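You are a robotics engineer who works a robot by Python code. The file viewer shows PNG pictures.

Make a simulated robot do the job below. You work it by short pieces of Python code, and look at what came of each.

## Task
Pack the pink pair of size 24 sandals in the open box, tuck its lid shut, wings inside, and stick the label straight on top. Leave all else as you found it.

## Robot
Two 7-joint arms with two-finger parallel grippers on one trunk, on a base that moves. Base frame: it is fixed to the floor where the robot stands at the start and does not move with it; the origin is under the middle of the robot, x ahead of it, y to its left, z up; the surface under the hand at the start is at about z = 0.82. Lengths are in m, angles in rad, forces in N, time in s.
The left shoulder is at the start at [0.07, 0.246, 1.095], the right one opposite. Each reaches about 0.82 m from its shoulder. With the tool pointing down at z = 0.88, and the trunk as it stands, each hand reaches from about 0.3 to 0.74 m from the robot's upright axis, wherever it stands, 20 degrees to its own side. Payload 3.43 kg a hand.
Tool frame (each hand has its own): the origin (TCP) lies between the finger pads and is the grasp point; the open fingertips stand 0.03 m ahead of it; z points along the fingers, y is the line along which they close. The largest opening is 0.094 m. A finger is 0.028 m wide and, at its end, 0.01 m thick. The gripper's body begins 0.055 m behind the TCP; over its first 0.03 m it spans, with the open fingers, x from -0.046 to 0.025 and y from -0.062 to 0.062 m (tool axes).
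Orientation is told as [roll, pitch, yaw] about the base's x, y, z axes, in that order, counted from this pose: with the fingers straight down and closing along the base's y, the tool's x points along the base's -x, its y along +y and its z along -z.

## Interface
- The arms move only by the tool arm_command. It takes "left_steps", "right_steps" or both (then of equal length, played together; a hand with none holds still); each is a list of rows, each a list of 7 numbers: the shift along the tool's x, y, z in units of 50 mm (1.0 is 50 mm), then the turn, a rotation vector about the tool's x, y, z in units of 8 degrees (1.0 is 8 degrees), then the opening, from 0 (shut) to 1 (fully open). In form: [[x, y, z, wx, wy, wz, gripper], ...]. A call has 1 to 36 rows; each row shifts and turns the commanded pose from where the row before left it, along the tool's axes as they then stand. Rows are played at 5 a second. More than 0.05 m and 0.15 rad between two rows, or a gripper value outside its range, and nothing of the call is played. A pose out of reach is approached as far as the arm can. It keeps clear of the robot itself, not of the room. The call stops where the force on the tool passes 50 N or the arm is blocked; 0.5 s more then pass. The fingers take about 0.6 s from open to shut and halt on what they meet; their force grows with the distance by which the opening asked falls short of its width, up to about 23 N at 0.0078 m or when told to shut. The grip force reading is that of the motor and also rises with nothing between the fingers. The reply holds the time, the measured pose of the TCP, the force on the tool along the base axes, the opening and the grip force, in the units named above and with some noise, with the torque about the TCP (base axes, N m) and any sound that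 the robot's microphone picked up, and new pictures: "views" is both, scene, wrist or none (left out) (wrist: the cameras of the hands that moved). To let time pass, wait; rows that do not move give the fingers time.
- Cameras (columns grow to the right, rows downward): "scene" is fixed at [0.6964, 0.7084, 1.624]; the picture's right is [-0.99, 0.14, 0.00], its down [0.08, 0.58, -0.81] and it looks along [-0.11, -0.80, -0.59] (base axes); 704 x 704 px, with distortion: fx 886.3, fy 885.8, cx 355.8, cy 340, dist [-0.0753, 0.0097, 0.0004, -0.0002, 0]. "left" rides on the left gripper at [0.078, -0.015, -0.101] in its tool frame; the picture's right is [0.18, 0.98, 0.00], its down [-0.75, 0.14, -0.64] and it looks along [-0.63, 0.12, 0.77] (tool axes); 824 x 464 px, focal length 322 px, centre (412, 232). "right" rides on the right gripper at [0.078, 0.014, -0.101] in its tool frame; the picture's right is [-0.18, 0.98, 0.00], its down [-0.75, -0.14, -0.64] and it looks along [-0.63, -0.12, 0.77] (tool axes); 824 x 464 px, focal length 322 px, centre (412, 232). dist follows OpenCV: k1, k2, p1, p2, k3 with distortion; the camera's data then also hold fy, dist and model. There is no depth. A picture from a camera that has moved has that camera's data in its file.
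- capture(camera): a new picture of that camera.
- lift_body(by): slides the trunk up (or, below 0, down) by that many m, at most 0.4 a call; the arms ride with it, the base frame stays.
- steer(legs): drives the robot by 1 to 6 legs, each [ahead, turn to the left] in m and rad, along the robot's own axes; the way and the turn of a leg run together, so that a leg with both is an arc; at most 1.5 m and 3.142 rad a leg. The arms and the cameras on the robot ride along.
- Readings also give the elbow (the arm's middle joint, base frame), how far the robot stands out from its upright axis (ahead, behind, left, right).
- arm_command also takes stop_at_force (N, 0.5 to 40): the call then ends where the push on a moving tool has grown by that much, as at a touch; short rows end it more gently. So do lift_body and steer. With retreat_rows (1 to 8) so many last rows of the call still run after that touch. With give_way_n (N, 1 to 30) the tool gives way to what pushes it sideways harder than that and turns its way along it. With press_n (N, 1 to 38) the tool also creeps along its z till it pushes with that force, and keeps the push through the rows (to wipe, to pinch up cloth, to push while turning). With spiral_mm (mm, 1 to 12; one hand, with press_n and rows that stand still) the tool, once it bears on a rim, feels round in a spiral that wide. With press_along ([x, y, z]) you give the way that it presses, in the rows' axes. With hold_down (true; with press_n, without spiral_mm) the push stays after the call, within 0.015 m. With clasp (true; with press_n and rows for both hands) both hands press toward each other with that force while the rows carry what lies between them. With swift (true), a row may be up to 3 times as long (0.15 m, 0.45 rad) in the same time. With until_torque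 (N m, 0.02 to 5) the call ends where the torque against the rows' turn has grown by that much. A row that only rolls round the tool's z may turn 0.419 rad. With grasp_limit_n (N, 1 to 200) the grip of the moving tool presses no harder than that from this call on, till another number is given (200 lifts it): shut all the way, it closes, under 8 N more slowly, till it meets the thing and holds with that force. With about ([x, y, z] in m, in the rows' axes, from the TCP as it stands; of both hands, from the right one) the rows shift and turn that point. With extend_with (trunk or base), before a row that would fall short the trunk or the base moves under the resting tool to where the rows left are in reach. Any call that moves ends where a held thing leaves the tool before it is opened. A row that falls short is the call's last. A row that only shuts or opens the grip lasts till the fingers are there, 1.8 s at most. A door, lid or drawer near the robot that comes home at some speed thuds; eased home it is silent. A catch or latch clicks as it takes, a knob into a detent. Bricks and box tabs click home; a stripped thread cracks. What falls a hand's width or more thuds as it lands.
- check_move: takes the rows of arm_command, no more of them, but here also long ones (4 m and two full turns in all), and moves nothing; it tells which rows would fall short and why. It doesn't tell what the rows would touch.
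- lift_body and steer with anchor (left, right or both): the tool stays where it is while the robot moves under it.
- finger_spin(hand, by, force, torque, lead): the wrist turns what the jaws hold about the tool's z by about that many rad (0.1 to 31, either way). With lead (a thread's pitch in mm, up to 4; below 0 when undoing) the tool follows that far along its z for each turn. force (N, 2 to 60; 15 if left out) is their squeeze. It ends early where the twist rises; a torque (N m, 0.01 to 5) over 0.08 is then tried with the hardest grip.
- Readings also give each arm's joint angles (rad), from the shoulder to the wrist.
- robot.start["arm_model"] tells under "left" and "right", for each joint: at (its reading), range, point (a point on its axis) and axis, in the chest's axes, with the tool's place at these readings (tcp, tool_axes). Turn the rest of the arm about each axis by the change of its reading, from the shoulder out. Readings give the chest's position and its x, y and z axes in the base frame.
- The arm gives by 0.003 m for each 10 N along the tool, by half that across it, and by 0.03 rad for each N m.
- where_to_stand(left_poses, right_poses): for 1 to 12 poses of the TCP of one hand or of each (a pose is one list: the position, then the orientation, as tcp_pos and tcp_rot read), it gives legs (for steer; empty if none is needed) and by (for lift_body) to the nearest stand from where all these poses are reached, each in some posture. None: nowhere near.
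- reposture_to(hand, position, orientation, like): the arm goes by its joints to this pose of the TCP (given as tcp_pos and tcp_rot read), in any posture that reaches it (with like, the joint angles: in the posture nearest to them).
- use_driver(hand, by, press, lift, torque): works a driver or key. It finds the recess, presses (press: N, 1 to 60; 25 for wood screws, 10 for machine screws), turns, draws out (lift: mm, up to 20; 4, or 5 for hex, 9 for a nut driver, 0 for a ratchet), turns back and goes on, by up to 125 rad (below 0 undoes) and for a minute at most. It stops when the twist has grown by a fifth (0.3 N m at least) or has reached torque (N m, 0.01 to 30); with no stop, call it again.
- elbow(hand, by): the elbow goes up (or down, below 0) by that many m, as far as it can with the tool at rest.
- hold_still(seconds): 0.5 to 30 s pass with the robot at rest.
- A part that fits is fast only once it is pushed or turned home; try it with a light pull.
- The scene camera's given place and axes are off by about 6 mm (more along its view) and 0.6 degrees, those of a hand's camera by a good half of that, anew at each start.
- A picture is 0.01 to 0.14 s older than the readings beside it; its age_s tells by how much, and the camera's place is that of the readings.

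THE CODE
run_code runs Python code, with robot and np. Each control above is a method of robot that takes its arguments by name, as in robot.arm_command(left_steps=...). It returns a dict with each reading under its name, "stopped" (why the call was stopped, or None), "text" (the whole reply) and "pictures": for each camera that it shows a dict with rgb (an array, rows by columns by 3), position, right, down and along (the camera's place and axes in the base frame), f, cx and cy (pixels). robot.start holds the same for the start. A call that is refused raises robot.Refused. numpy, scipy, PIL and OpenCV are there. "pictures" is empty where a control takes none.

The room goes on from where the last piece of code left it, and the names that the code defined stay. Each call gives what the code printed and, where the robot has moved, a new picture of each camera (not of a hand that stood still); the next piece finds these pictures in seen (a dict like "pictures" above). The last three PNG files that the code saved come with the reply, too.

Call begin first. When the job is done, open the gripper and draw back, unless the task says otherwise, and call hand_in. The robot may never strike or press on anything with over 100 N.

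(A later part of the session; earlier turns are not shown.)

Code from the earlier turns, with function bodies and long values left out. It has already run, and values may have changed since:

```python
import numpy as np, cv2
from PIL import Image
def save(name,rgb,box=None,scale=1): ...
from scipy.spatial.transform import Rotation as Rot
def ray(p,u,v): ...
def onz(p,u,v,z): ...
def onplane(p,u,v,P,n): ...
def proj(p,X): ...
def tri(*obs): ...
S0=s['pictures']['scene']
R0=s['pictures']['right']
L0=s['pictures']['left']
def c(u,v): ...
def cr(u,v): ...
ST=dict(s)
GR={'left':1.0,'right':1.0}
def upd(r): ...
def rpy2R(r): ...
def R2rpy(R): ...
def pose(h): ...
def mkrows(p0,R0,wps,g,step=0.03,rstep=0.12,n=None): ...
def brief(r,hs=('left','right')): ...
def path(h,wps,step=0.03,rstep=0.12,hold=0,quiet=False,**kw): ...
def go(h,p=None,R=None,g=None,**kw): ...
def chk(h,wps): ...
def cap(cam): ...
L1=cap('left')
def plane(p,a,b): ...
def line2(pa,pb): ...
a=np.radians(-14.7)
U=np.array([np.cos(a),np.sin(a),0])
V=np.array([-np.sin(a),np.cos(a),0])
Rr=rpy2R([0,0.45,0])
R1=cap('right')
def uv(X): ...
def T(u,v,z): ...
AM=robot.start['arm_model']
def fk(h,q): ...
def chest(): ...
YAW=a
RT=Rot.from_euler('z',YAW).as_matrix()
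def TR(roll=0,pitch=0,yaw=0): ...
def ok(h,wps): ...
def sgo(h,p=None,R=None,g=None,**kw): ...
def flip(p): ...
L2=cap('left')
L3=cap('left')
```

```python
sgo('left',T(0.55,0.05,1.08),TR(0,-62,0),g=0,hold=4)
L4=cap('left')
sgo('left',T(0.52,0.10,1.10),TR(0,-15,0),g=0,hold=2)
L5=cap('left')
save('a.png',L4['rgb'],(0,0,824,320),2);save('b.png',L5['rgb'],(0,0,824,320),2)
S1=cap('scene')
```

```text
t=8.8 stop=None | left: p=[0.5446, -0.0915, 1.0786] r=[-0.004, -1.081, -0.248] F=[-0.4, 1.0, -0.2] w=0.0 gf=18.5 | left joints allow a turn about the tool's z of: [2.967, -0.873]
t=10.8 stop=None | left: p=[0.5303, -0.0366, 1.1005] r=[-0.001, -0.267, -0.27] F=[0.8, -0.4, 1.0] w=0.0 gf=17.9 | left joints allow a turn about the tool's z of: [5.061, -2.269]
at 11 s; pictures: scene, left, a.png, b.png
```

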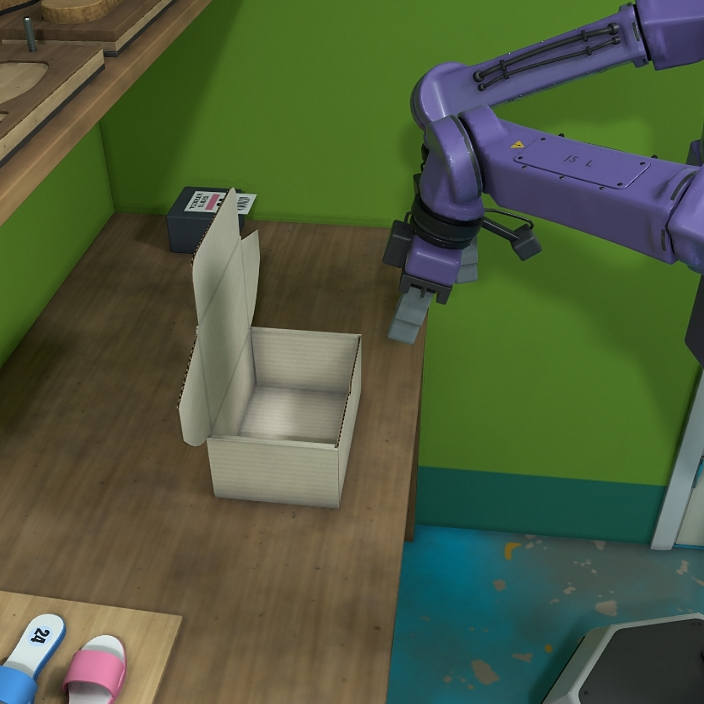

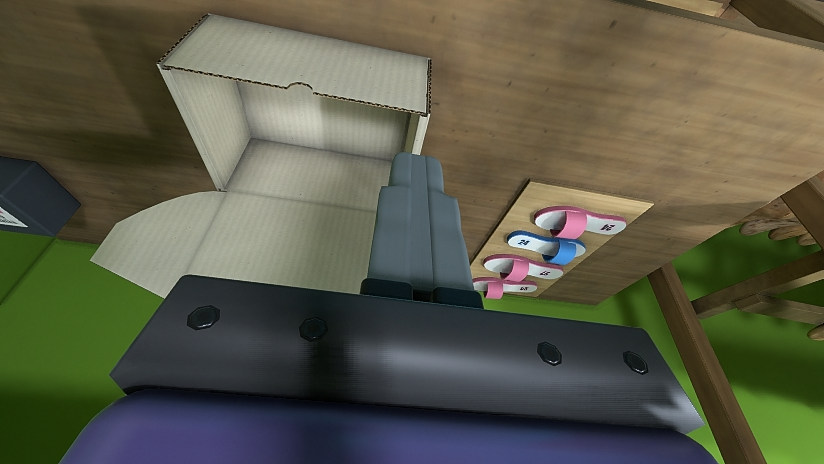

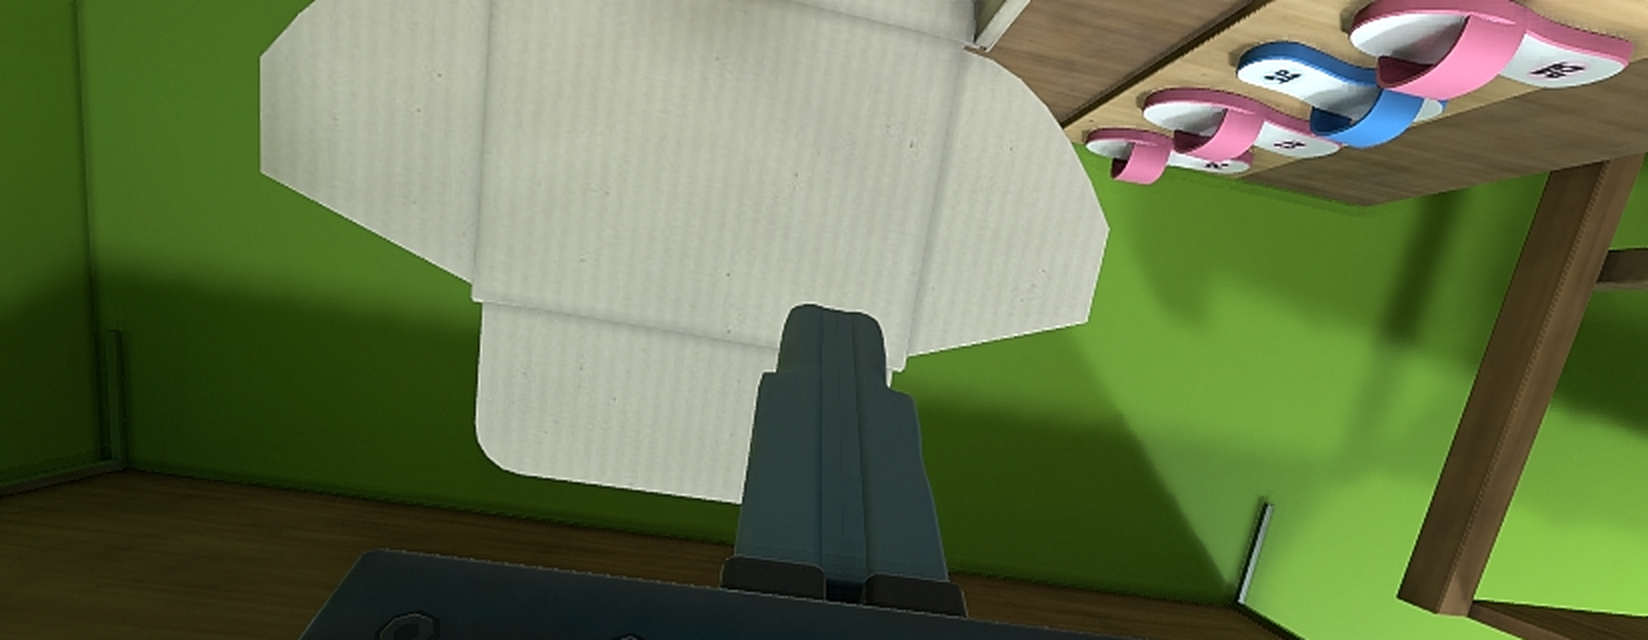

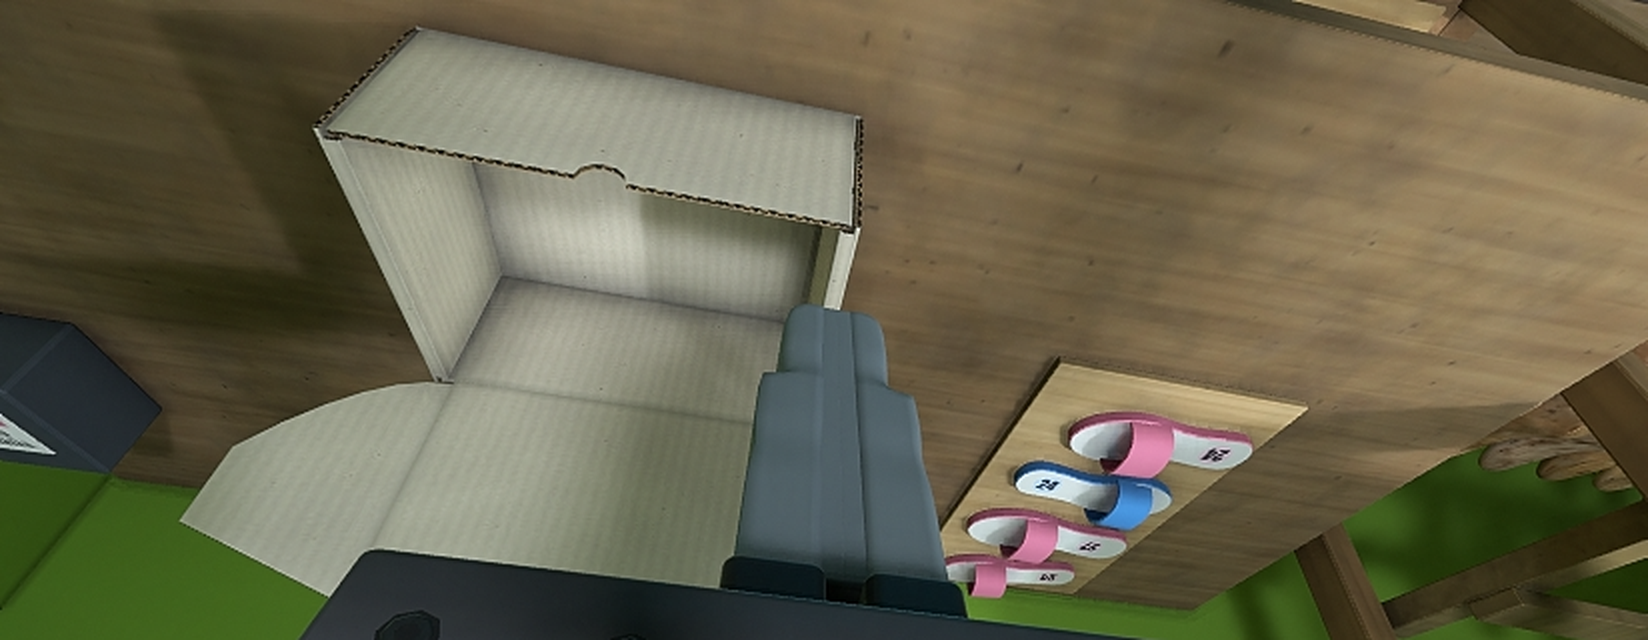

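```python
from scipy.optimize import least_squares
def k(s_,u,v): return ((u+.5)/s_-.5,(v+.5)/s_-.5)
def fl(u,v): x,y=k(1.6,u,v);return (823-x,463-y)
def cS(u,v): x,y=k(3.5,u,v);return (140+x,160+y)
def cR0(u,v): x,y=k(2.5,u,v);return (412+x,130+y)
OBS={
'FRt':[('scene',S0,cS(775,610)),('right',R0,cR0(106,208)),('left',L0,(4,197)),('left',L5,k(2,314,127))],
'FLt':[('scene',S0,cS(695,1008)),('right',R0,cR0(710,246)),('left',L3,k(1.6,822,120)),('left',L5,k(2,859,231)),('left',L2,k(1.6,587,42))],
'FRb':[('scene',S0,cS(773,815)),('right',R0,cR0(86,76)),('left',L0,(97,144)),('left',L5,k(2,416,27)),('right',R1,fl(624,409))],
'FLb':[('scene',S0,cS(697,1218)),('right',R0,cR0(566,112)),('left',L5,k(2,863,117))],
'BRin':[('scene',S0,cS(405,787)),('left',L2,k(1.6,300,92)),('left',L3,k(1.6,434,124)),('left',L5,k(2,502,276))],
'BLt':[('scene',S0,cS(234,976)),('left',L2,k(1.6,578,250)),('left',L3,k(1.6,720,291)),('left',L4,k(2,986,51))],
'BRt':[('scene',S0,cS(388,584)),('left',L2,k(1.6,236,190)),('left',L3,k(1.6,388,238)),('left',L5,k(2,436,381))],
'wR1':[('scene',S0,cS(413,242)),('left',L2,k(1.6,1,311)),('left',L3,k(1.6,189,375)),('left',L4,k(2,261,172)),('left',L5,k(2,179,520))],
'wR2':[('left',L2,k(1.6,48,243)),('left',L3,k(1.6,220,302)),('left',L4,k(2,260,57)),('left',L5,k(2,233,446))],
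'wL1':[('scene',S0,cS(135,866)),('left',L2,k(1.6,669,405)),('left',L4,k(2,1087,321)),('left',L1,fl(924,550))],
'wL2':[('left',L2,k(1.6,673,343)),('left',L4,k(2,1109,229)),('left',L1,fl(917,616))],
'lidR':[('scene',S0,cS(352,268)),('left',L2,k(1.6,139,396)),('left',L4,k(2,472,299))],
'lidL':[('scene',S0,cS(198,583)),('left',L2,k(1.6,521,444)),('left',L4,k(2,904,370)),('left',L1,fl(1079,520))],
'boardNR':[('scene',S0,(182,616)),('left',L2,k(1.6,815,185)),('left',L3,k(1.6,952,213)),('left',L5,k(2,1059,358))],
'boardNL':[('left',L1,fl(474,718)),('left',L2,k(1.6,1035,238)),('left',L3,k(1.6,1171,264)),('left',L5,k(2,1308,408))],
'dispNL':[('left',L2,k(1.6,45,212)),('left',L3,k(1.6,140,227)),('left',L5,k(2,162,409))],
}
CAL={'scene':np.zeros(6),'left':np.zeros(6),'right':np.zeros(6)}
def corr(p,x):
    M=np.array([p['right'],p['down'],p['along']]).T
    M2=M@Rot.from_rotvec(x[3:]).as_matrix();q=dict(p)
    q['position']=np.array(p['position'])+M@x[:3];q['right'],q['down'],q['along']=M2.T
    return q
def bundle(OBS,known={},verbose=True):
    names=[n for n in OBS if n not in known];X0=np.array([tri(*[(p,*o) for c_,p,o in OBS[n]])[0] for n in names])
    cams=['scene','left','right']
    def res(x):
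        C={c_:x[6*i:6*i+6] for i,c_ in enumerate(cams)};P=dict(zip(names,x[18:].reshape(-1,3)));P.update(known);r=[]
        for n in OBS:
            for c_,p,o in OBS[n]: r+=list((proj(corr(p,C[c_]),P[n])-o)/1.0)
        r+=list(C['scene']/np.array([.005,.005,.008,.008,.008,.008]))
        for c_ in('left','right'): r+=list(C[c_]/np.array([.002,.002,.003,.005,.005,.005]))
        return np.array(r)
    o=least_squares(res,np.r_[np.zeros(18),X0.ravel()],loss='soft_l1')
    for i,c_ in enumerate(cams): CAL[c_]=o.x[6*i:6*i+6]
    P=dict(zip(names,o.x[18:].reshape(-1,3)));P.update(known)
    if verbose:
        print(CAL)
        for n in OBS: print(n,uv(P[n]),[round(float(np.linalg.norm(proj(corr(p,CAL[c_]),P[n])-o_)),1) for c_,p,o_ in OBS[n]])
    return P
PTS=bundle(OBS)
```

```text
{'scene': array([ 0.0052,  0.0047, -0.0012,  0.0029, -0.0022, -0.0013]), 'left': array([ 0.0018, -0.0001,  0.007 , -0.0022, -0.004 , -0.0002]), 'right': array([-0.    , -0.0007,  0.005 ,  0.0014, -0.0011,  0.0003])}
FRt [ 0.5966 -0.1095  0.9216] [0.9, 0.3, 2.2, 2.3]
FLt [0.5983 0.1179 0.9225] [0.7, 0.3, 1.4, 0.4, 1.4]
FRb [ 0.5977 -0.1096  0.8208] [0.3, 1.3, 1.3, 1.7, 2.4]
FLb [0.5981 0.1177 0.8232] [0.0, 0.1, 0.0]
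BRin [ 0.7488 -0.1037  0.8258] [0.3, 0.1, 0.3, 0.1]
BLt [0.7549 0.1165 0.9206] [1.6, 1.1, 1.7, 0.4]
BRt [ 0.7505 -0.1104  0.923 ] [0.5, 0.3, 0.6, 0.3]
wR1 [ 0.7505 -0.1898  1.0315] [0.4, 1.0, 0.5, 0.5, 1.1]
wR2 [ 0.7491 -0.1888  0.9859] [0.7, 0.9, 0.7, 0.8]
wL1 [0.7524 0.1932 1.0313] [0.3, 0.8, 0.4, 0.9]
wL2 [0.7499 0.1922 0.987 ] [0.6, 0.1, 0.7]
lidR [ 0.7507 -0.1006  1.0703] [0.8, 0.6, 0.3]
lidL [0.7522 0.105  1.0702] [1.5, 0.9, 0.6, 1.5]
boardNR [0.7439 0.2984 0.8241] [1.1, 0.9, 0.5, 0.3]
boardNL [0.7504 0.5072 0.8276] [0.9, 0.5, 0.6, 0.6]
dispNL [ 0.9803 -0.4629  0.822 ] [0.9, 0.6, 0.3]
at 11 s; pictures: none, as the robot has not moved
```

```python
def C(p,cam): return corr(p,CAL[cam])
def ik(h,p,R,q0,cp,cR,elb=None,w=0.02):
    rng=np.array(AM[h]['range']);lo=rng[:,0]+0.03;hi=rng[:,1]-0.03
    pl=cR.T@(np.array(p)-cp);Rl=cR.T@R;q0=np.clip(np.array(q0,float),lo+1e-4,hi-1e-4)
    def res(q):
        P,Rq,pts,_=fk(h,q);r=list((P-pl)*10)+list(Rot.from_matrix(Rl.T@Rq).as_rotvec()*2)+list((q-q0)*w*0.3)
        if elb is not None: r+=list((cR@pts[3]+cp-elb)*0.15)
        return np.array(r)
    o=least_squares(res,q0,bounds=(lo,hi));P,Rq,pts,_=fk(h,o.x)
    return o.x,np.linalg.norm(P-pl),np.linalg.norm(Rot.from_matrix(Rl.T@Rq).as_rotvec()),pts@cR.T+cp
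def stand(u,v,hd,z=1.095): return T(u,v,z),RT@Rot.from_euler('z',hd,degrees=True).as_matrix()
cL=lambda p:C(p,'left')
print('strap4',uv(tri((cL(L1),*fl(704,574)),(cL(L2),*k(1.6,757,391)),(cL(L5),*k(2,988,596)),(cL(L4),*k(2,1135,182)))[0]))
print('strap1',uv(tri((cL(L1),*fl(634,665)),(cL(L5),*k(2,1138,475)),(cL(L4),*k(2,1420,98)))[0]))
print('post',uv(tri((cL(L1),*fl(140,742)),(cL(L5),*k(2,1640,420)))[0]))
qL=ST['left_joint angles'];print(qL)
for hd in(-30,-40,-50,-60):
  for zc in (1.095,1.04):
    cp,cR=stand(0.2,0.25,hd,zc)
    for tilt in(0,15,25,35):
        q,e,er,pts=ik('left',T(1.075,0.36,0.875),TR(0,-tilt,0),qL,cp,cR)
        if e<0.002 and er<0.01: print(hd,zc,tilt,q.round(2),uv(pts[3]));break
```

```text
strap4 [1.0696 0.3641 0.8683]
strap1 [0.8159 0.3941 0.8669]
post [0.6836 0.7336 0.817 ]
[2.396, 0.079, 1.049, 1.337, -0.414, -1.497, 1.178]
-30 1.095 25 [ 1.72  0.62  0.73  0.55 -0.72 -1.06  0.66] [0.6741 0.4368 1.1108]
-30 1.04 25 [ 1.83  0.64  0.73  0.58 -0.72 -1.17  0.7 ] [0.6712 0.4425 1.0826]
-40 1.095 15 [ 1.78  0.87  0.73  0.56 -0.63 -1.29  0.65] [0.7007 0.4224 1.1147]
-40 1.04 15 [ 1.9   0.87  0.72  0.58 -0.63 -1.41  0.69] [0.6977 0.4266 1.0835]
-50 1.095 15 [ 2.1   1.23  0.56  0.85 -0.84 -1.26  0.73] [0.7085 0.4439 1.129 ]
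-50 1.04 15 [ 2.25  1.24  0.57  0.86 -0.87 -1.42  0.79] [0.704  0.4508 1.0884]
-60 1.095 0 [ 1.61  1.2   0.88  0.19 -0.38 -1.76  0.54] [0.738  0.3349 1.0814]
-60 1.04 0 [ 1.82  1.2   0.84  0.19 -0.45 -1.9   0.61] [0.7381 0.3349 1.0518]
at 11 s; pictures: none, as the robot has not moved
```

```python
from PIL import ImageDraw
def gridview(name,p,Pt,Rt,ax,rng1,rng2,off=0,px=4000):
    # rectified view of the tool-plane spanned by axes ax
    a1=np.arange(rng1[0],rng1[1],1/px);a2=np.arange(rng2[0],rng2[1],1/px)
    A,B=np.meshgrid(a1,a2);n=3-ax[0]-ax[1]
    X=Pt+A[...,None]*Rt[:,ax[0]]+B[...,None]*Rt[:,ax[1]]+off*Rt[:,n]
    q=proj(p,X.reshape(-1,3)).reshape(*A.shape,2).astype(np.float32)
    im=Image.fromarray(cv2.remap(p['rgb'],q[...,0],q[...,1],cv2.INTER_CUBIC));d=ImageDraw.Draw(im,'RGBA')
    for t in np.arange(np.ceil(rng1[0]/.02)*.02,rng1[1],.02):
        x=(t-rng1[0])*px;d.line([(x,0),(x,im.height)],fill=(255,255,0,70));d.text((x+2,2),f'{t*1000:.0f}',fill=(255,255,0,255))
    for t in np.arange(np.ceil(rng2[0]/.02)*.02,rng2[1],.02):
        y=(t-rng2[0])*px;d.line([(0,y),(im.width,y)],fill=(255,255,0,70));d.text((2,y+2),f'{t*1000:.0f}',fill=(255,255,0,255))
    im.save(name)
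Pc=np.array([0.5,0.12,1.08]);dv=np.array(S0['position'])-Pc;dv/=np.linalg.norm(dv)
y=dv;z=np.array([0,0,-1.]);z=z-y*(z@y);z/=np.linalg.norm(z);Rside=np.array([np.cross(y,z),y,z]).T
print(R2rpy(Rside))
sgo('left',Pc,Rside,g=0,hold=2)
Sg=cap('scene');pg=pose('left')
gridview('a.png',C(Sg,'scene'),*pg,(0,2),(-0.12,0.14),(-0.26,0.05),px=3300)
```

```text
[ 0.7199  0.     -0.3222]
t=12.8 stop=None | left: p=[0.4987, 0.1202, 1.0808] r=[0.719, 0.006, -0.316] F=[0.2, 0.2, -0.2] w=0.0 gf=18.1 | left joints allow a turn about the tool's z of: [5.061, -1.571]
at 13 s; pictures: scene, left, a.png
```

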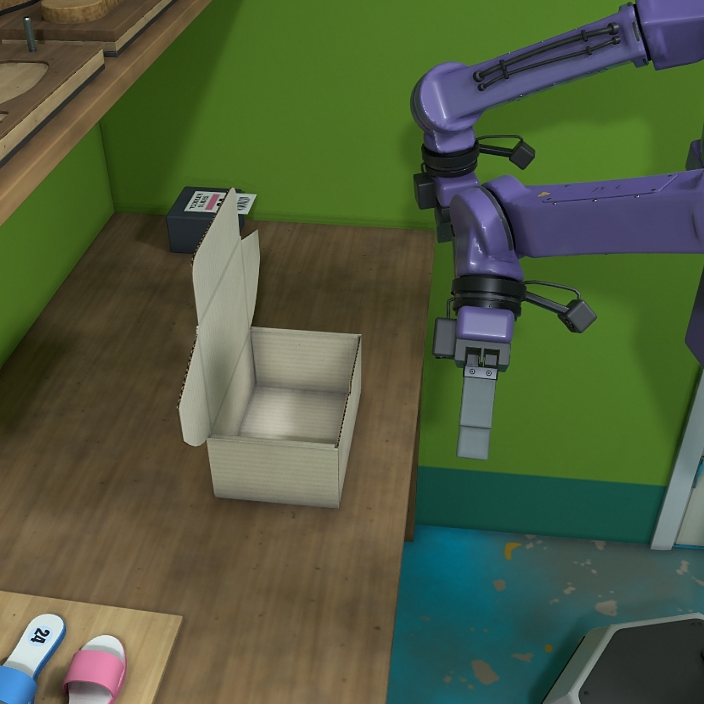

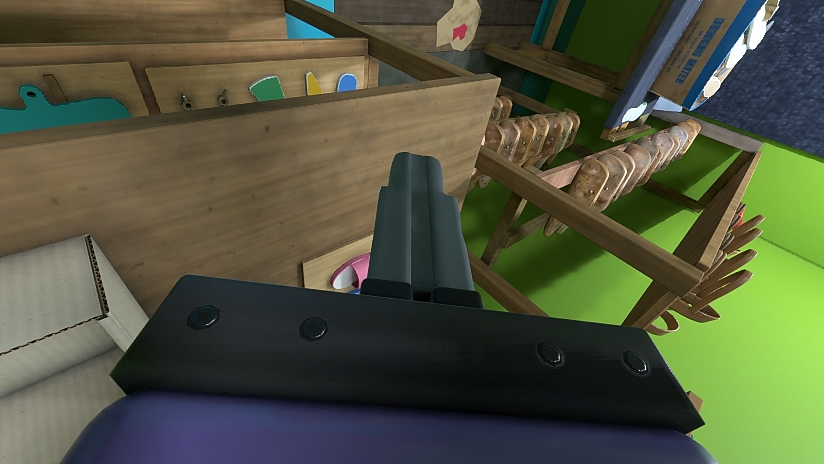

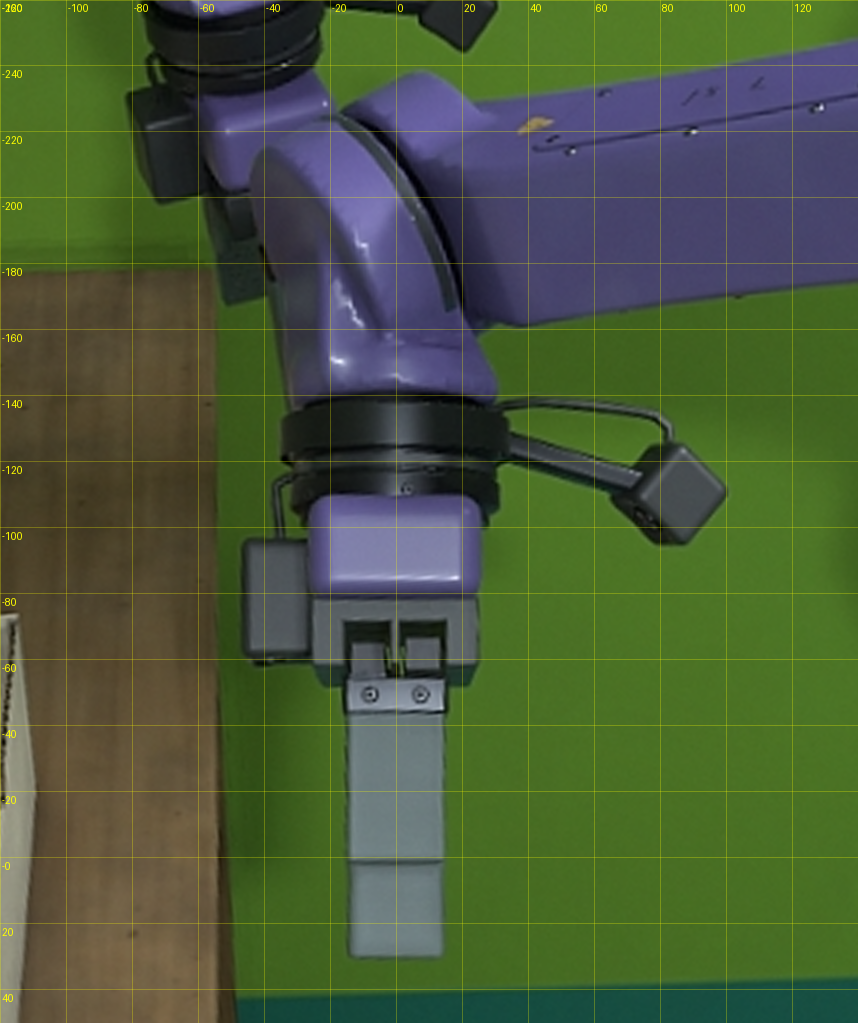

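```python
sgo('left',[0.40,0.10,1.05],rpy2R([0,0,0]),g=1)
r=upd(robot.lift_body(by=0.13));brief(r)
def base():
    x,y,h=ST['robot x, y, heading'];q=uv([x,y,0]);return q[0],q[1],np.degrees(h-YAW)
print(base(),ST['stands out'])
r=upd(robot.steer(legs=[[0,np.radians(54-14.7)],[0.315,0]]));brief(r);print(base())
```

```text
t=15.3 stop=None | left: p=[0.3997, 0.1006, 1.0505] r=[0.004, -0.003, 0.001] F=[0.2, 0.4, -0.9] w=0.0941 gf=0.0 | left joints allow a turn about the tool's z of: [5.585, -1.92]
t=17.6 stop=None | left: p=[0.3996, 0.1011, 1.1791] r=[0.004, -0.003, -0.001] F=[0.2, -0.4, 1.0] w=0.0941 gf=0.0 | right: p=[0.4255, -0.2592, 1.1874] r=[-0.003, 0.119, 0.0] F=[-0.1, 0.1, 0.7] w=0.0938 gf=0.0
(np.float64(0.0008278484120171894), np.float64(-0.002367417793022731), np.float64(14.7)) [0.494, 0.272, 0.439, 0.32]
t=22.0 stop=None | left: p=[0.491, 0.5347, 1.1794] r=[0.004, 0.001, 0.686] F=[-0.1, -0.4, -0.7] w=0.0941 gf=0.1 | right: p=[0.7373, 0.2723, 1.187] r=[-0.001, 0.117, 0.686] F=[-0.1, 0.6, 0.2] w=0.0938 gf=0.1
(np.float64(0.18480348467842336), np.float64(0.2551468832862979), np.float64(54.176792084513714))
at 22 s; pictures: scene, right, left
```

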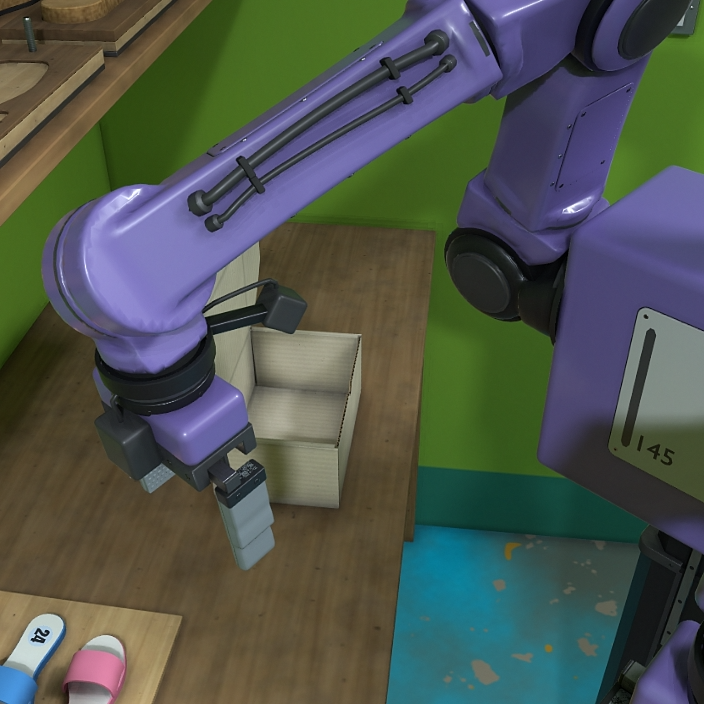

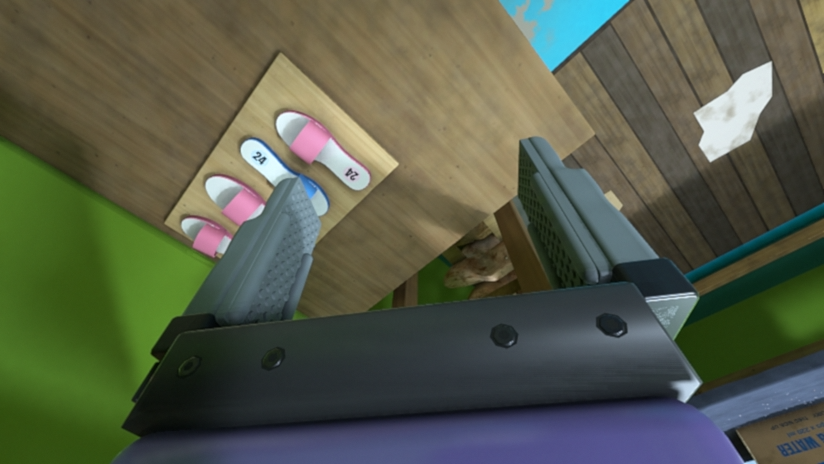

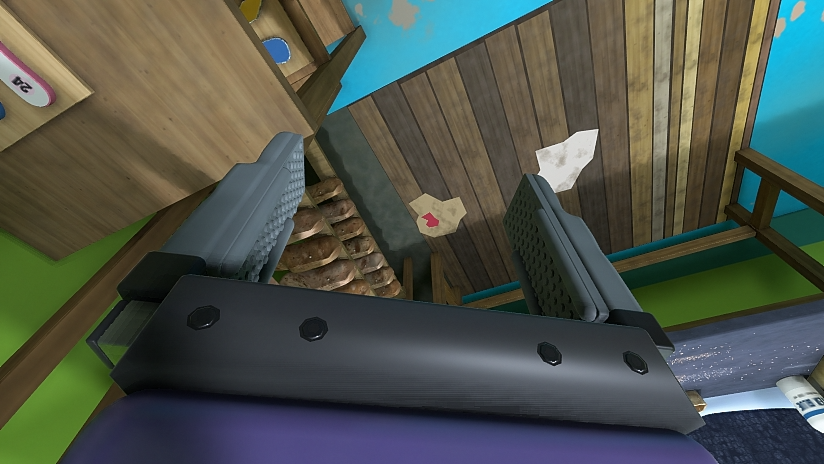

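```python
r=upd(robot.steer(legs=[[0,np.radians(-108)]]));brief(r);print(base(),ST['stands out'],uv(ST['left_elbow']),ST['left_joint angles'])
print(uv(pose('left')[0]),uv(pose('right')[0]))
```

```text
t=27.3 stop=None | left: p=[0.4803, -0.1378, 1.1801] r=[0.002, -0.001, -1.209] F=[0.6, 0.2, -0.8] w=0.0941 gf=0.0 | right: p=[0.154, -0.2897, 1.1883] r=[-0.002, 0.116, -1.207] F=[0.3, 0.3, -0.7] w=0.0938 gf=0.1
(np.float64(0.1849461866400616), np.float64(0.2553910884257701), np.float64(-54.513301651803445)) [0.494, 0.272, 0.438, 0.32] [0.6005 0.2968 1.451 ] [2.674, 0.492, 0.848, 2.004, -0.281, -1.489, 1.431]
[ 0.4995 -0.0114  1.1801] [ 0.2225 -0.2411  1.1883]
at 27 s; pictures: scene, right, left
```

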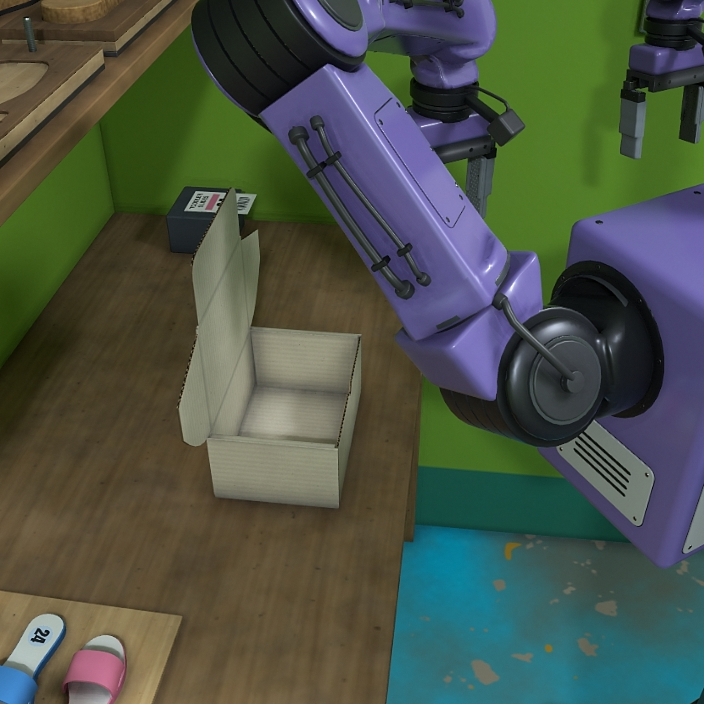

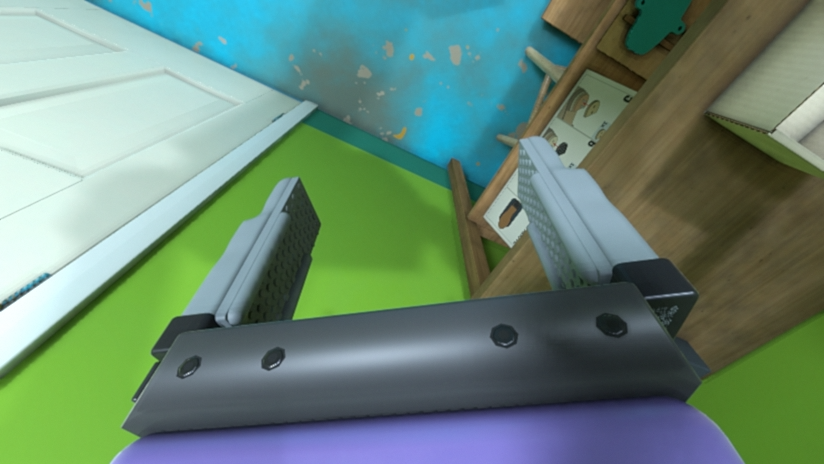

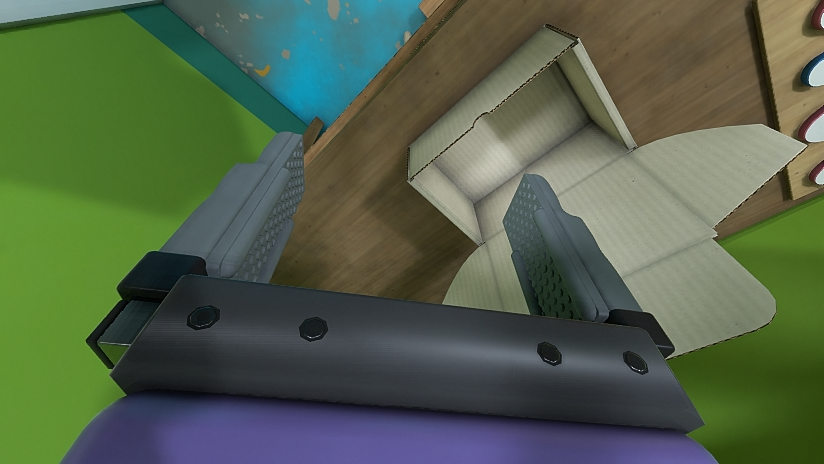

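```python
r=upd(robot.lift_body(by=-0.13))
def st(h):
    p,R=pose(h);print(h,'uvz',uv(p),'rpy',np.degrees(R2rpy(RT.T@R)).round(1),'elbow',uv(ST[h+'_elbow']),'q',ST[h+'_joint angles'],'w',ST[h+'_grip_width'])
w=[(T(0.62,0.12,1.02),TR(0,0,-35)),(T(0.68,0.28,1.0),TR(0,0,-15))]
if ok('left',w): path('left',w,hold=2)
st('left')
```

```text
t=33.2 stop=None | left: p=[0.7261, 0.0984, 0.9965] r=[0.0, -0.004, -0.517] F=[-0.2, 0.7, -0.5] w=0.0941 gf=0.1 | left joints allow a turn about the tool's z of: [5.411, -1.745]
left uvz [0.6774 0.2794 0.9965] rpy [  0.   -0.2 -14.9] elbow [0.601  0.5678 1.0336] q [2.164, 2.032, 1.445, 2.433, -0.227, -2.751, 2.335] w 0.0941
at 33 s; pictures: scene, right, left
```

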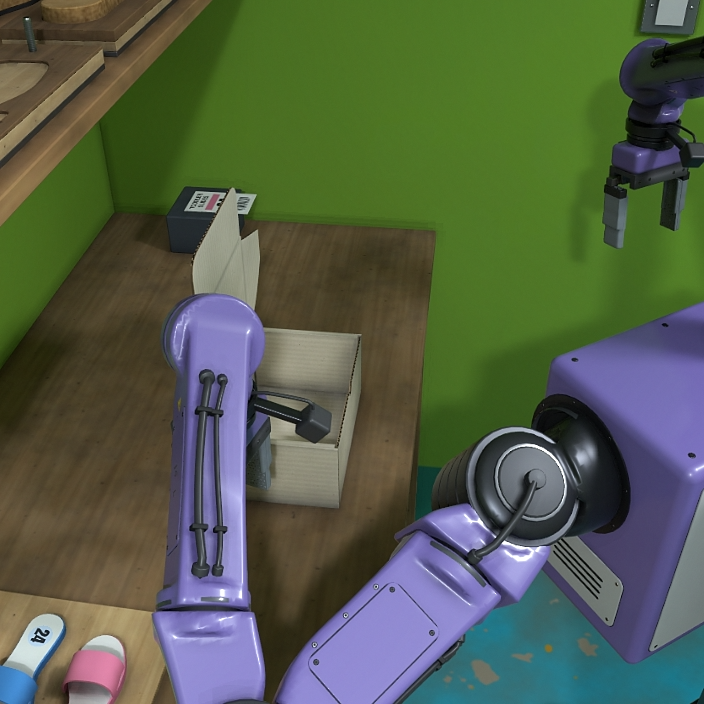

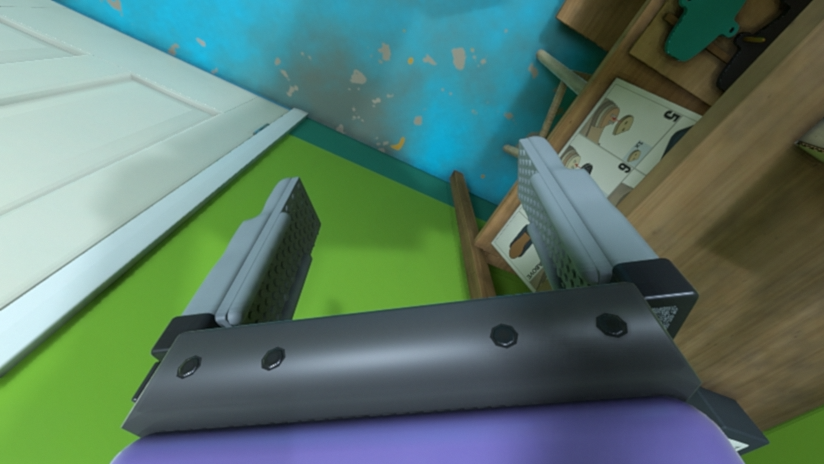

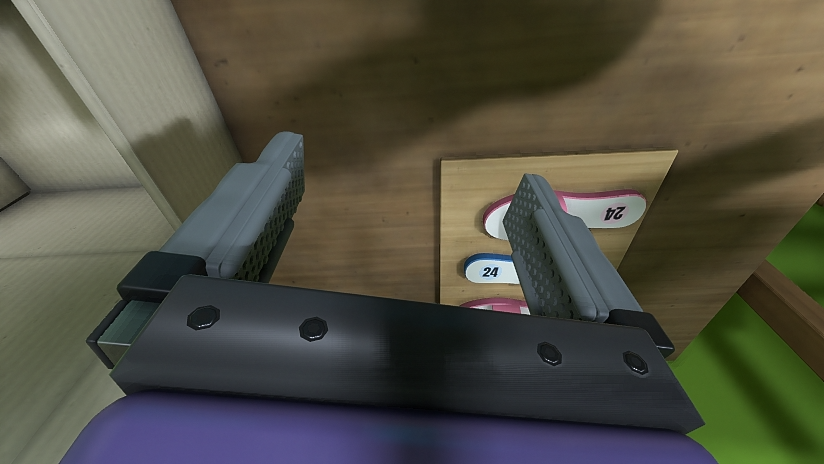

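```python
sgo('left',T(0.76,0.32,0.97),TR(0,-12,-10),hold=1);st('left')
r=upd(robot.elbow(hand='left',by=0.15));brief(r,('left',));st('left')
sgo('left',T(0.82,0.385,0.95),TR(0,-12,0),hold=3);st('left')
La=cap('left')
```

```text
t=34.7 stop=None | left: p=[0.8165, 0.1177, 0.9716] r=[-0.002, -0.204, -0.436] F=[0.0, -0.6, 0.9] w=0.0941 gf=0.0 | left joints allow a turn about the tool's z of: [5.061, -1.396]
left uvz [0.7599 0.321  0.9716] rpy [ -0.1 -11.7 -10.3] elbow [0.5681 0.5783 0.9988] q [2.234, 2.199, 1.349, 2.33, -0.801, -2.515, 1.857] w 0.0941
t=36.5 stop=None | left: p=[0.8166, 0.1175, 0.9713] r=[-0.001, -0.204, -0.436] F=[0.4, -0.1, 0.3] w=0.0941 gf=0.1
left uvz [0.7601 0.3209 0.9713] rpy [ -0.1 -11.7 -10.3] elbow [0.5399 0.6089 1.1463] q [1.326, 2.239, 1.93, 2.332, -0.963, -1.754, 1.44] w 0.0941
t=37.9 stop=None | left: p=[0.8906, 0.1638, 0.9495] r=[-0.003, -0.214, -0.254] F=[0.8, 0.2, 0.4] w=0.0941 gf=0.1 | left joints allow a turn about the tool's z of: [4.887, -2.094]
left uvz [0.8199 0.3844 0.9495] rpy [ -0.2 -12.3   0.1] elbow [0.5297 0.6116 1.1422] q [1.342, 2.267, 1.805, 2.126, -1.07, -1.672, 1.347] w 0.0941
at 38 s; pictures: scene, left
```

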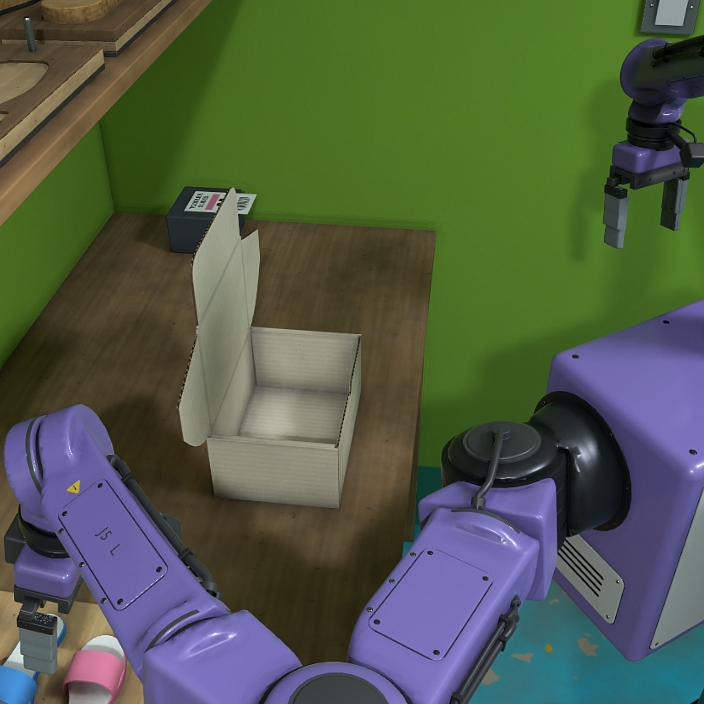

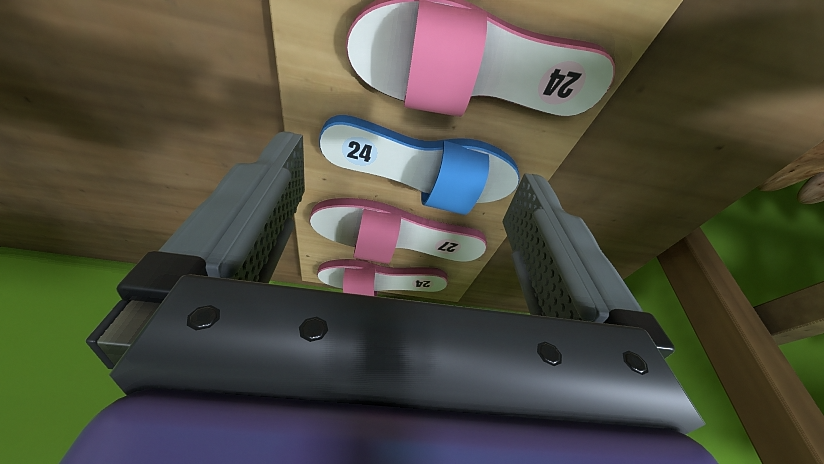

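```python
def topview(name,p,z,ur,vr,px=3000):
    # picture: up = +u, left = +v
    us=np.arange(ur[1],ur[0],-1/px);vs=np.arange(vr[1],vr[0],-1/px)
    Vv,Uu=np.meshgrid(vs,us);X=Uu[...,None]*U+Vv[...,None]*V+np.array([0,0,z])
    q=proj(p,X.reshape(-1,3)).reshape(*Uu.shape,2).astype(np.float32)
    im=Image.fromarray(cv2.remap(p['rgb'],q[...,0],q[...,1],cv2.INTER_CUBIC));d=ImageDraw.Draw(im,'RGBA')
    for t in np.arange(np.ceil(vr[0]/.02)*.02,vr[1],.02):
        x=(vr[1]-t)*px;d.line([(x,0),(x,im.height)],fill=(255,255,0,70));d.text((x+2,2),f'{t*1000:.0f}',fill=(255,255,0,255))
    for t in np.arange(np.ceil(ur[0]/.02)*.02,ur[1],.02):
        y=(ur[1]-t)*px;d.line([(0,y),(im.width,y)],fill=(255,255,0,70));d.text((2,y+2),f'{t*1000:.0f}',fill=(255,255,0,255))
    if name: im.save(name)
    return im
sgo('left',T(0.93,0.385,0.95),TR(0,-15,0),hold=2);st('left')
Lb=cap('left')
sgo('left',T(1.03,0.37,0.94),TR(0,-18,0),hold=2);st('left')
Lc=cap('left')
topview('a.png',cL(La),0.842,(0.74,1.0),(0.28,0.52))
topview('b.png',cL(Lc),0.842,(0.96,1.14),(0.28,0.52))
save('c.png',Lb['rgb'],(250,0,560,300),3)
```

```text
t=39.4 stop=None | left: p=[0.9984, 0.1391, 0.9491] r=[0.0, -0.258, -0.251] F=[0.0, -0.5, 0.2] w=0.0941 gf=0.0 | left joints allow a turn about the tool's z of: [4.189, -1.92]
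left uvz [0.9304 0.3879 0.9491] rpy [  0.  -14.8   0.3] elbow [0.605  0.5733 1.1254] q [1.335, 1.977, 1.819, 1.691, -1.136, -1.665, 1.196] w 0.0941
t=40.9 stop=None | left: p=[1.0896, 0.0939, 0.9411] r=[-0.001, -0.313, -0.258] F=[0.7, -0.1, -0.7] w=0.0941 gf=0.0 | left joints allow a turn about the tool's z of: [4.014, -1.92]
left uvz [1.0301 0.3673 0.9411] rpy [ -0.1 -17.9  -0.1] elbow [0.6641 0.5059 1.1043] q [1.36, 1.651, 1.834, 1.211, -1.243, -1.618, 1.005] w 0.0941
at 41 s; pictures: scene, left, a.png, b.png, c.png
```

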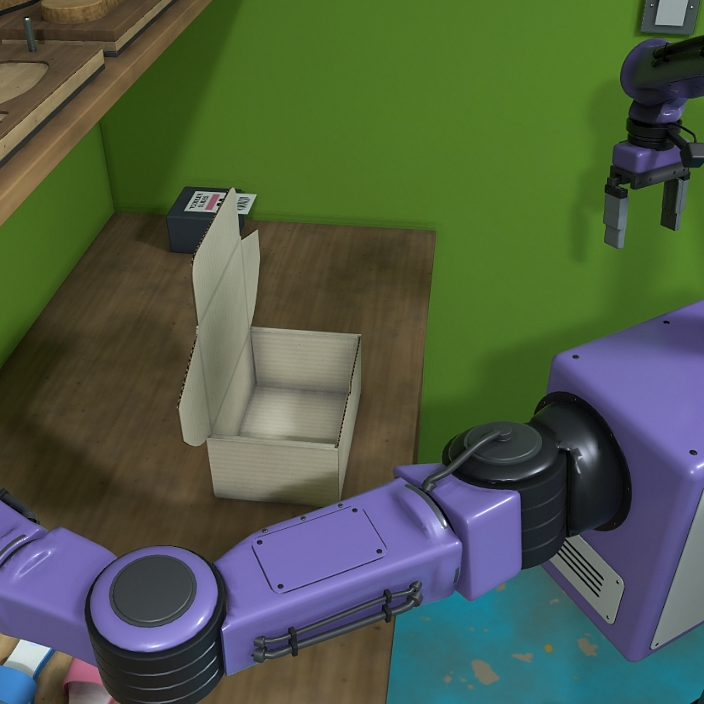

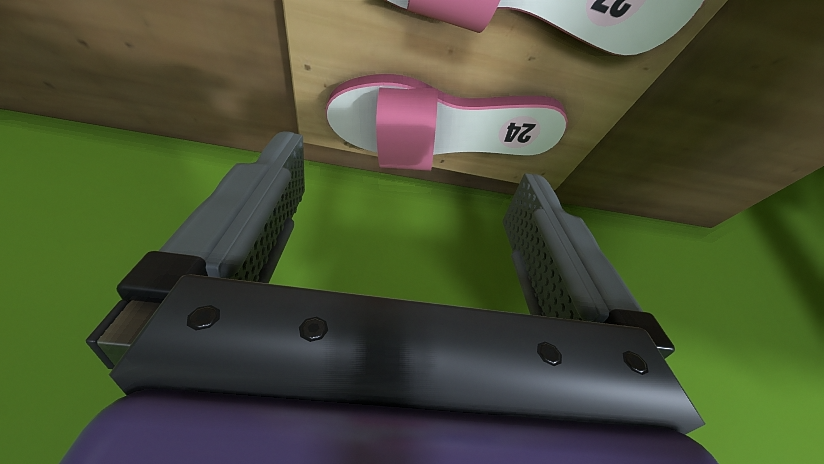

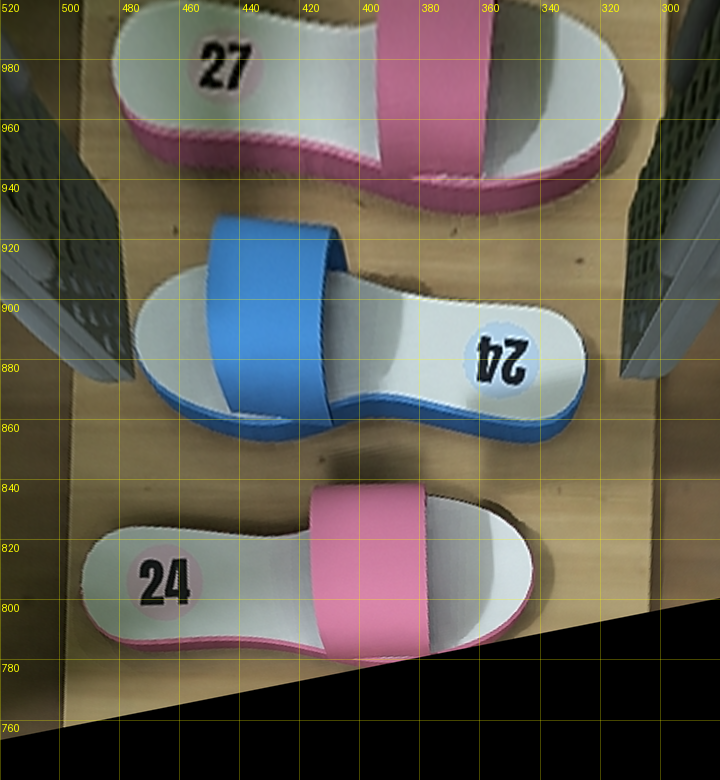

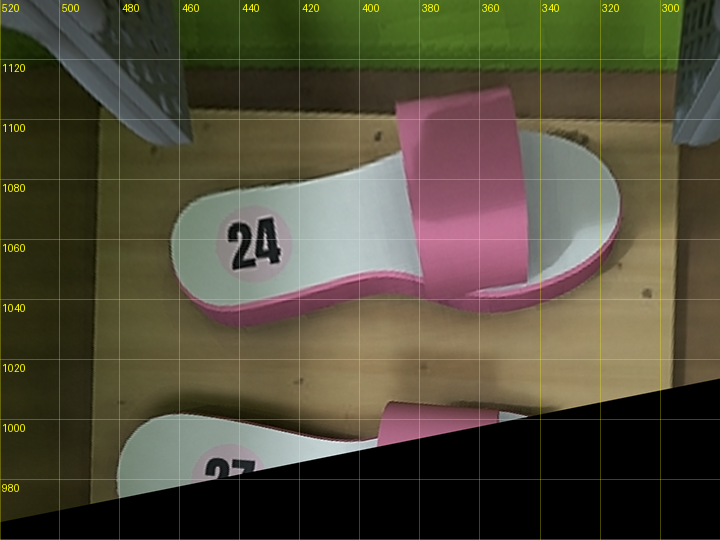

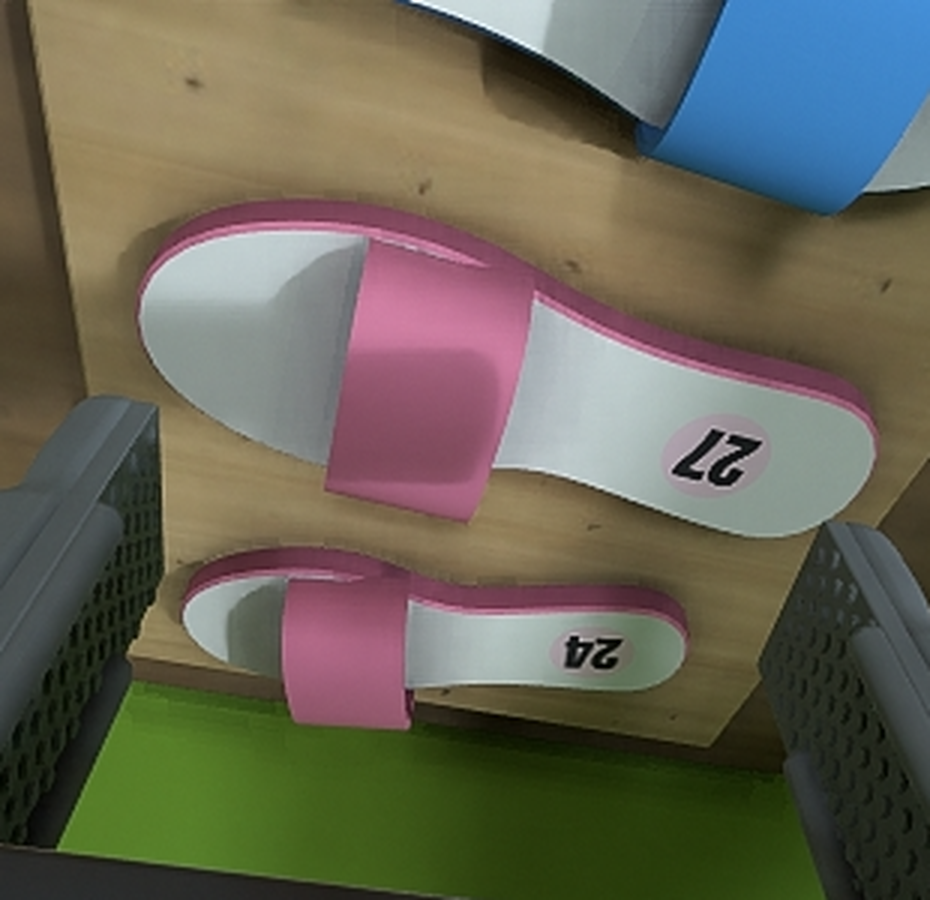

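```python
def cb(u,v): x,y=k(3,u,v);return 250+x,y
X,e=tri((cL(Lb),*cb(592,652)),(cL(Lc),519.5,132.5),(cL(La),423,283));print('24',uv(X),e)
X,e=tri((cL(Lb),*cb(288,578)),(cL(Lc),379,88));print('strap foot toe side',uv(X),e)
X,e=tri((cL(Lb),*cb(710,745)),(cL(La),458,302));print('board',uv(X),e)
# strap silhouette (tangent) lines
for P,pts in ((Lb,[cb(293,724),cb(408,729)]),(Lc,[(380,168),(432,170)])):
    for q in pts:
        print([uv(onz(cL(P),*q,z)) for z in(0.86,0.87)])
save('a.png',Lc['rgb'],(310,50,590,190),4)
```

```text
24 [1.0605 0.4372 0.8393] [0.001, 0.0002, 0.0008]
strap foot toe side [1.0496 0.344  0.8374] [0.0004, 0.0004]
board [1.1093 0.4949 0.8334] [0.0013, 0.0013]
[array([1.0909, 0.3494, 0.86  ]), array([1.0751, 0.3508, 0.87  ])]
[array([1.0846, 0.3845, 0.86  ]), array([1.0693, 0.3837, 0.87  ])]
[array([1.0929, 0.3514, 0.86  ]), array([1.082 , 0.3515, 0.87  ])]
[array([1.0866, 0.3856, 0.86  ]), array([1.0761, 0.3834, 0.87  ])]
at 41 s; pictures: a.png
```

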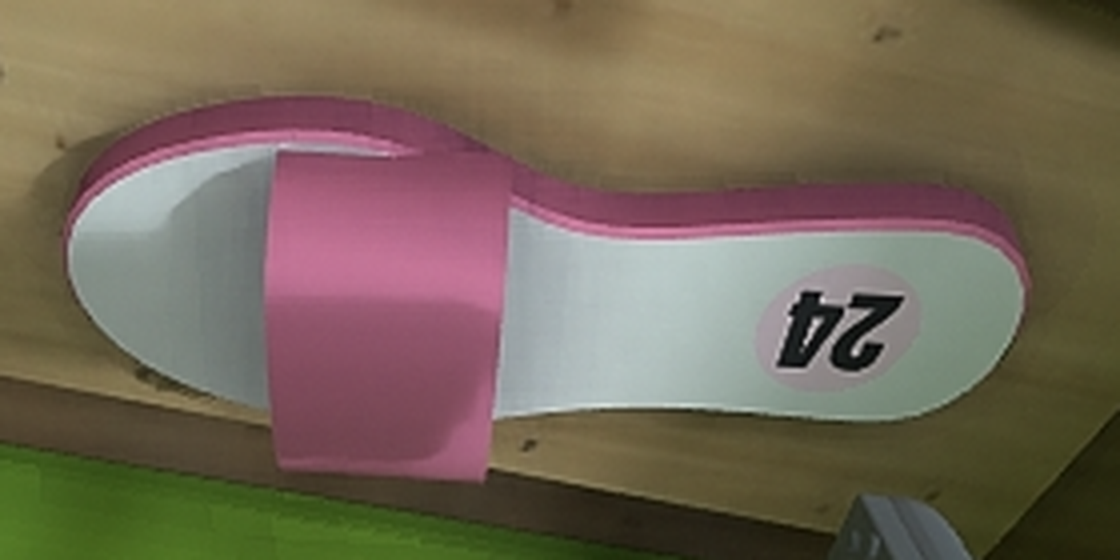

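```python
Rg=TR(0,-18,8);tip=T(1.075,0.365,0.850);Pg=tip-0.03*Rg[:,2]
sgo('left',Pg+[0,0,0.04],Rg,g=0.68,hold=2)
Ld=cap('left');save('a.png',Ld['rgb'],(250,60,600,300),3)
sgo('left',Pg,Rg,step=0.01,hold=2,stop_at_force=4);st('left')
```

```text
t=42.0 stop=None | left: p=[1.1241, 0.0821, 0.9194] r=[0.003, -0.317, -0.118] F=[0.1, 0.0, 0.2] w=0.0639 gf=0.0 | left joints allow a turn about the tool's z of: [4.014, -1.92]
t=44.2 stop=None | left: p=[1.1223, 0.0816, 0.8781] r=[0.003, -0.317, -0.118] F=[-0.6, 0.7, -0.6] w=0.0639 gf=0.2 | left joints allow a turn about the tool's z of: [4.014, -1.92]
left uvz [1.0649 0.3637 0.8781] rpy [  0.2 -18.2   7.9] elbow [0.6906 0.4655 1.0885] q [1.302, 1.484, 1.747, 0.962, -1.304, -1.442, 1.018] w 0.0639
at 44 s; pictures: scene, left, a.png
```

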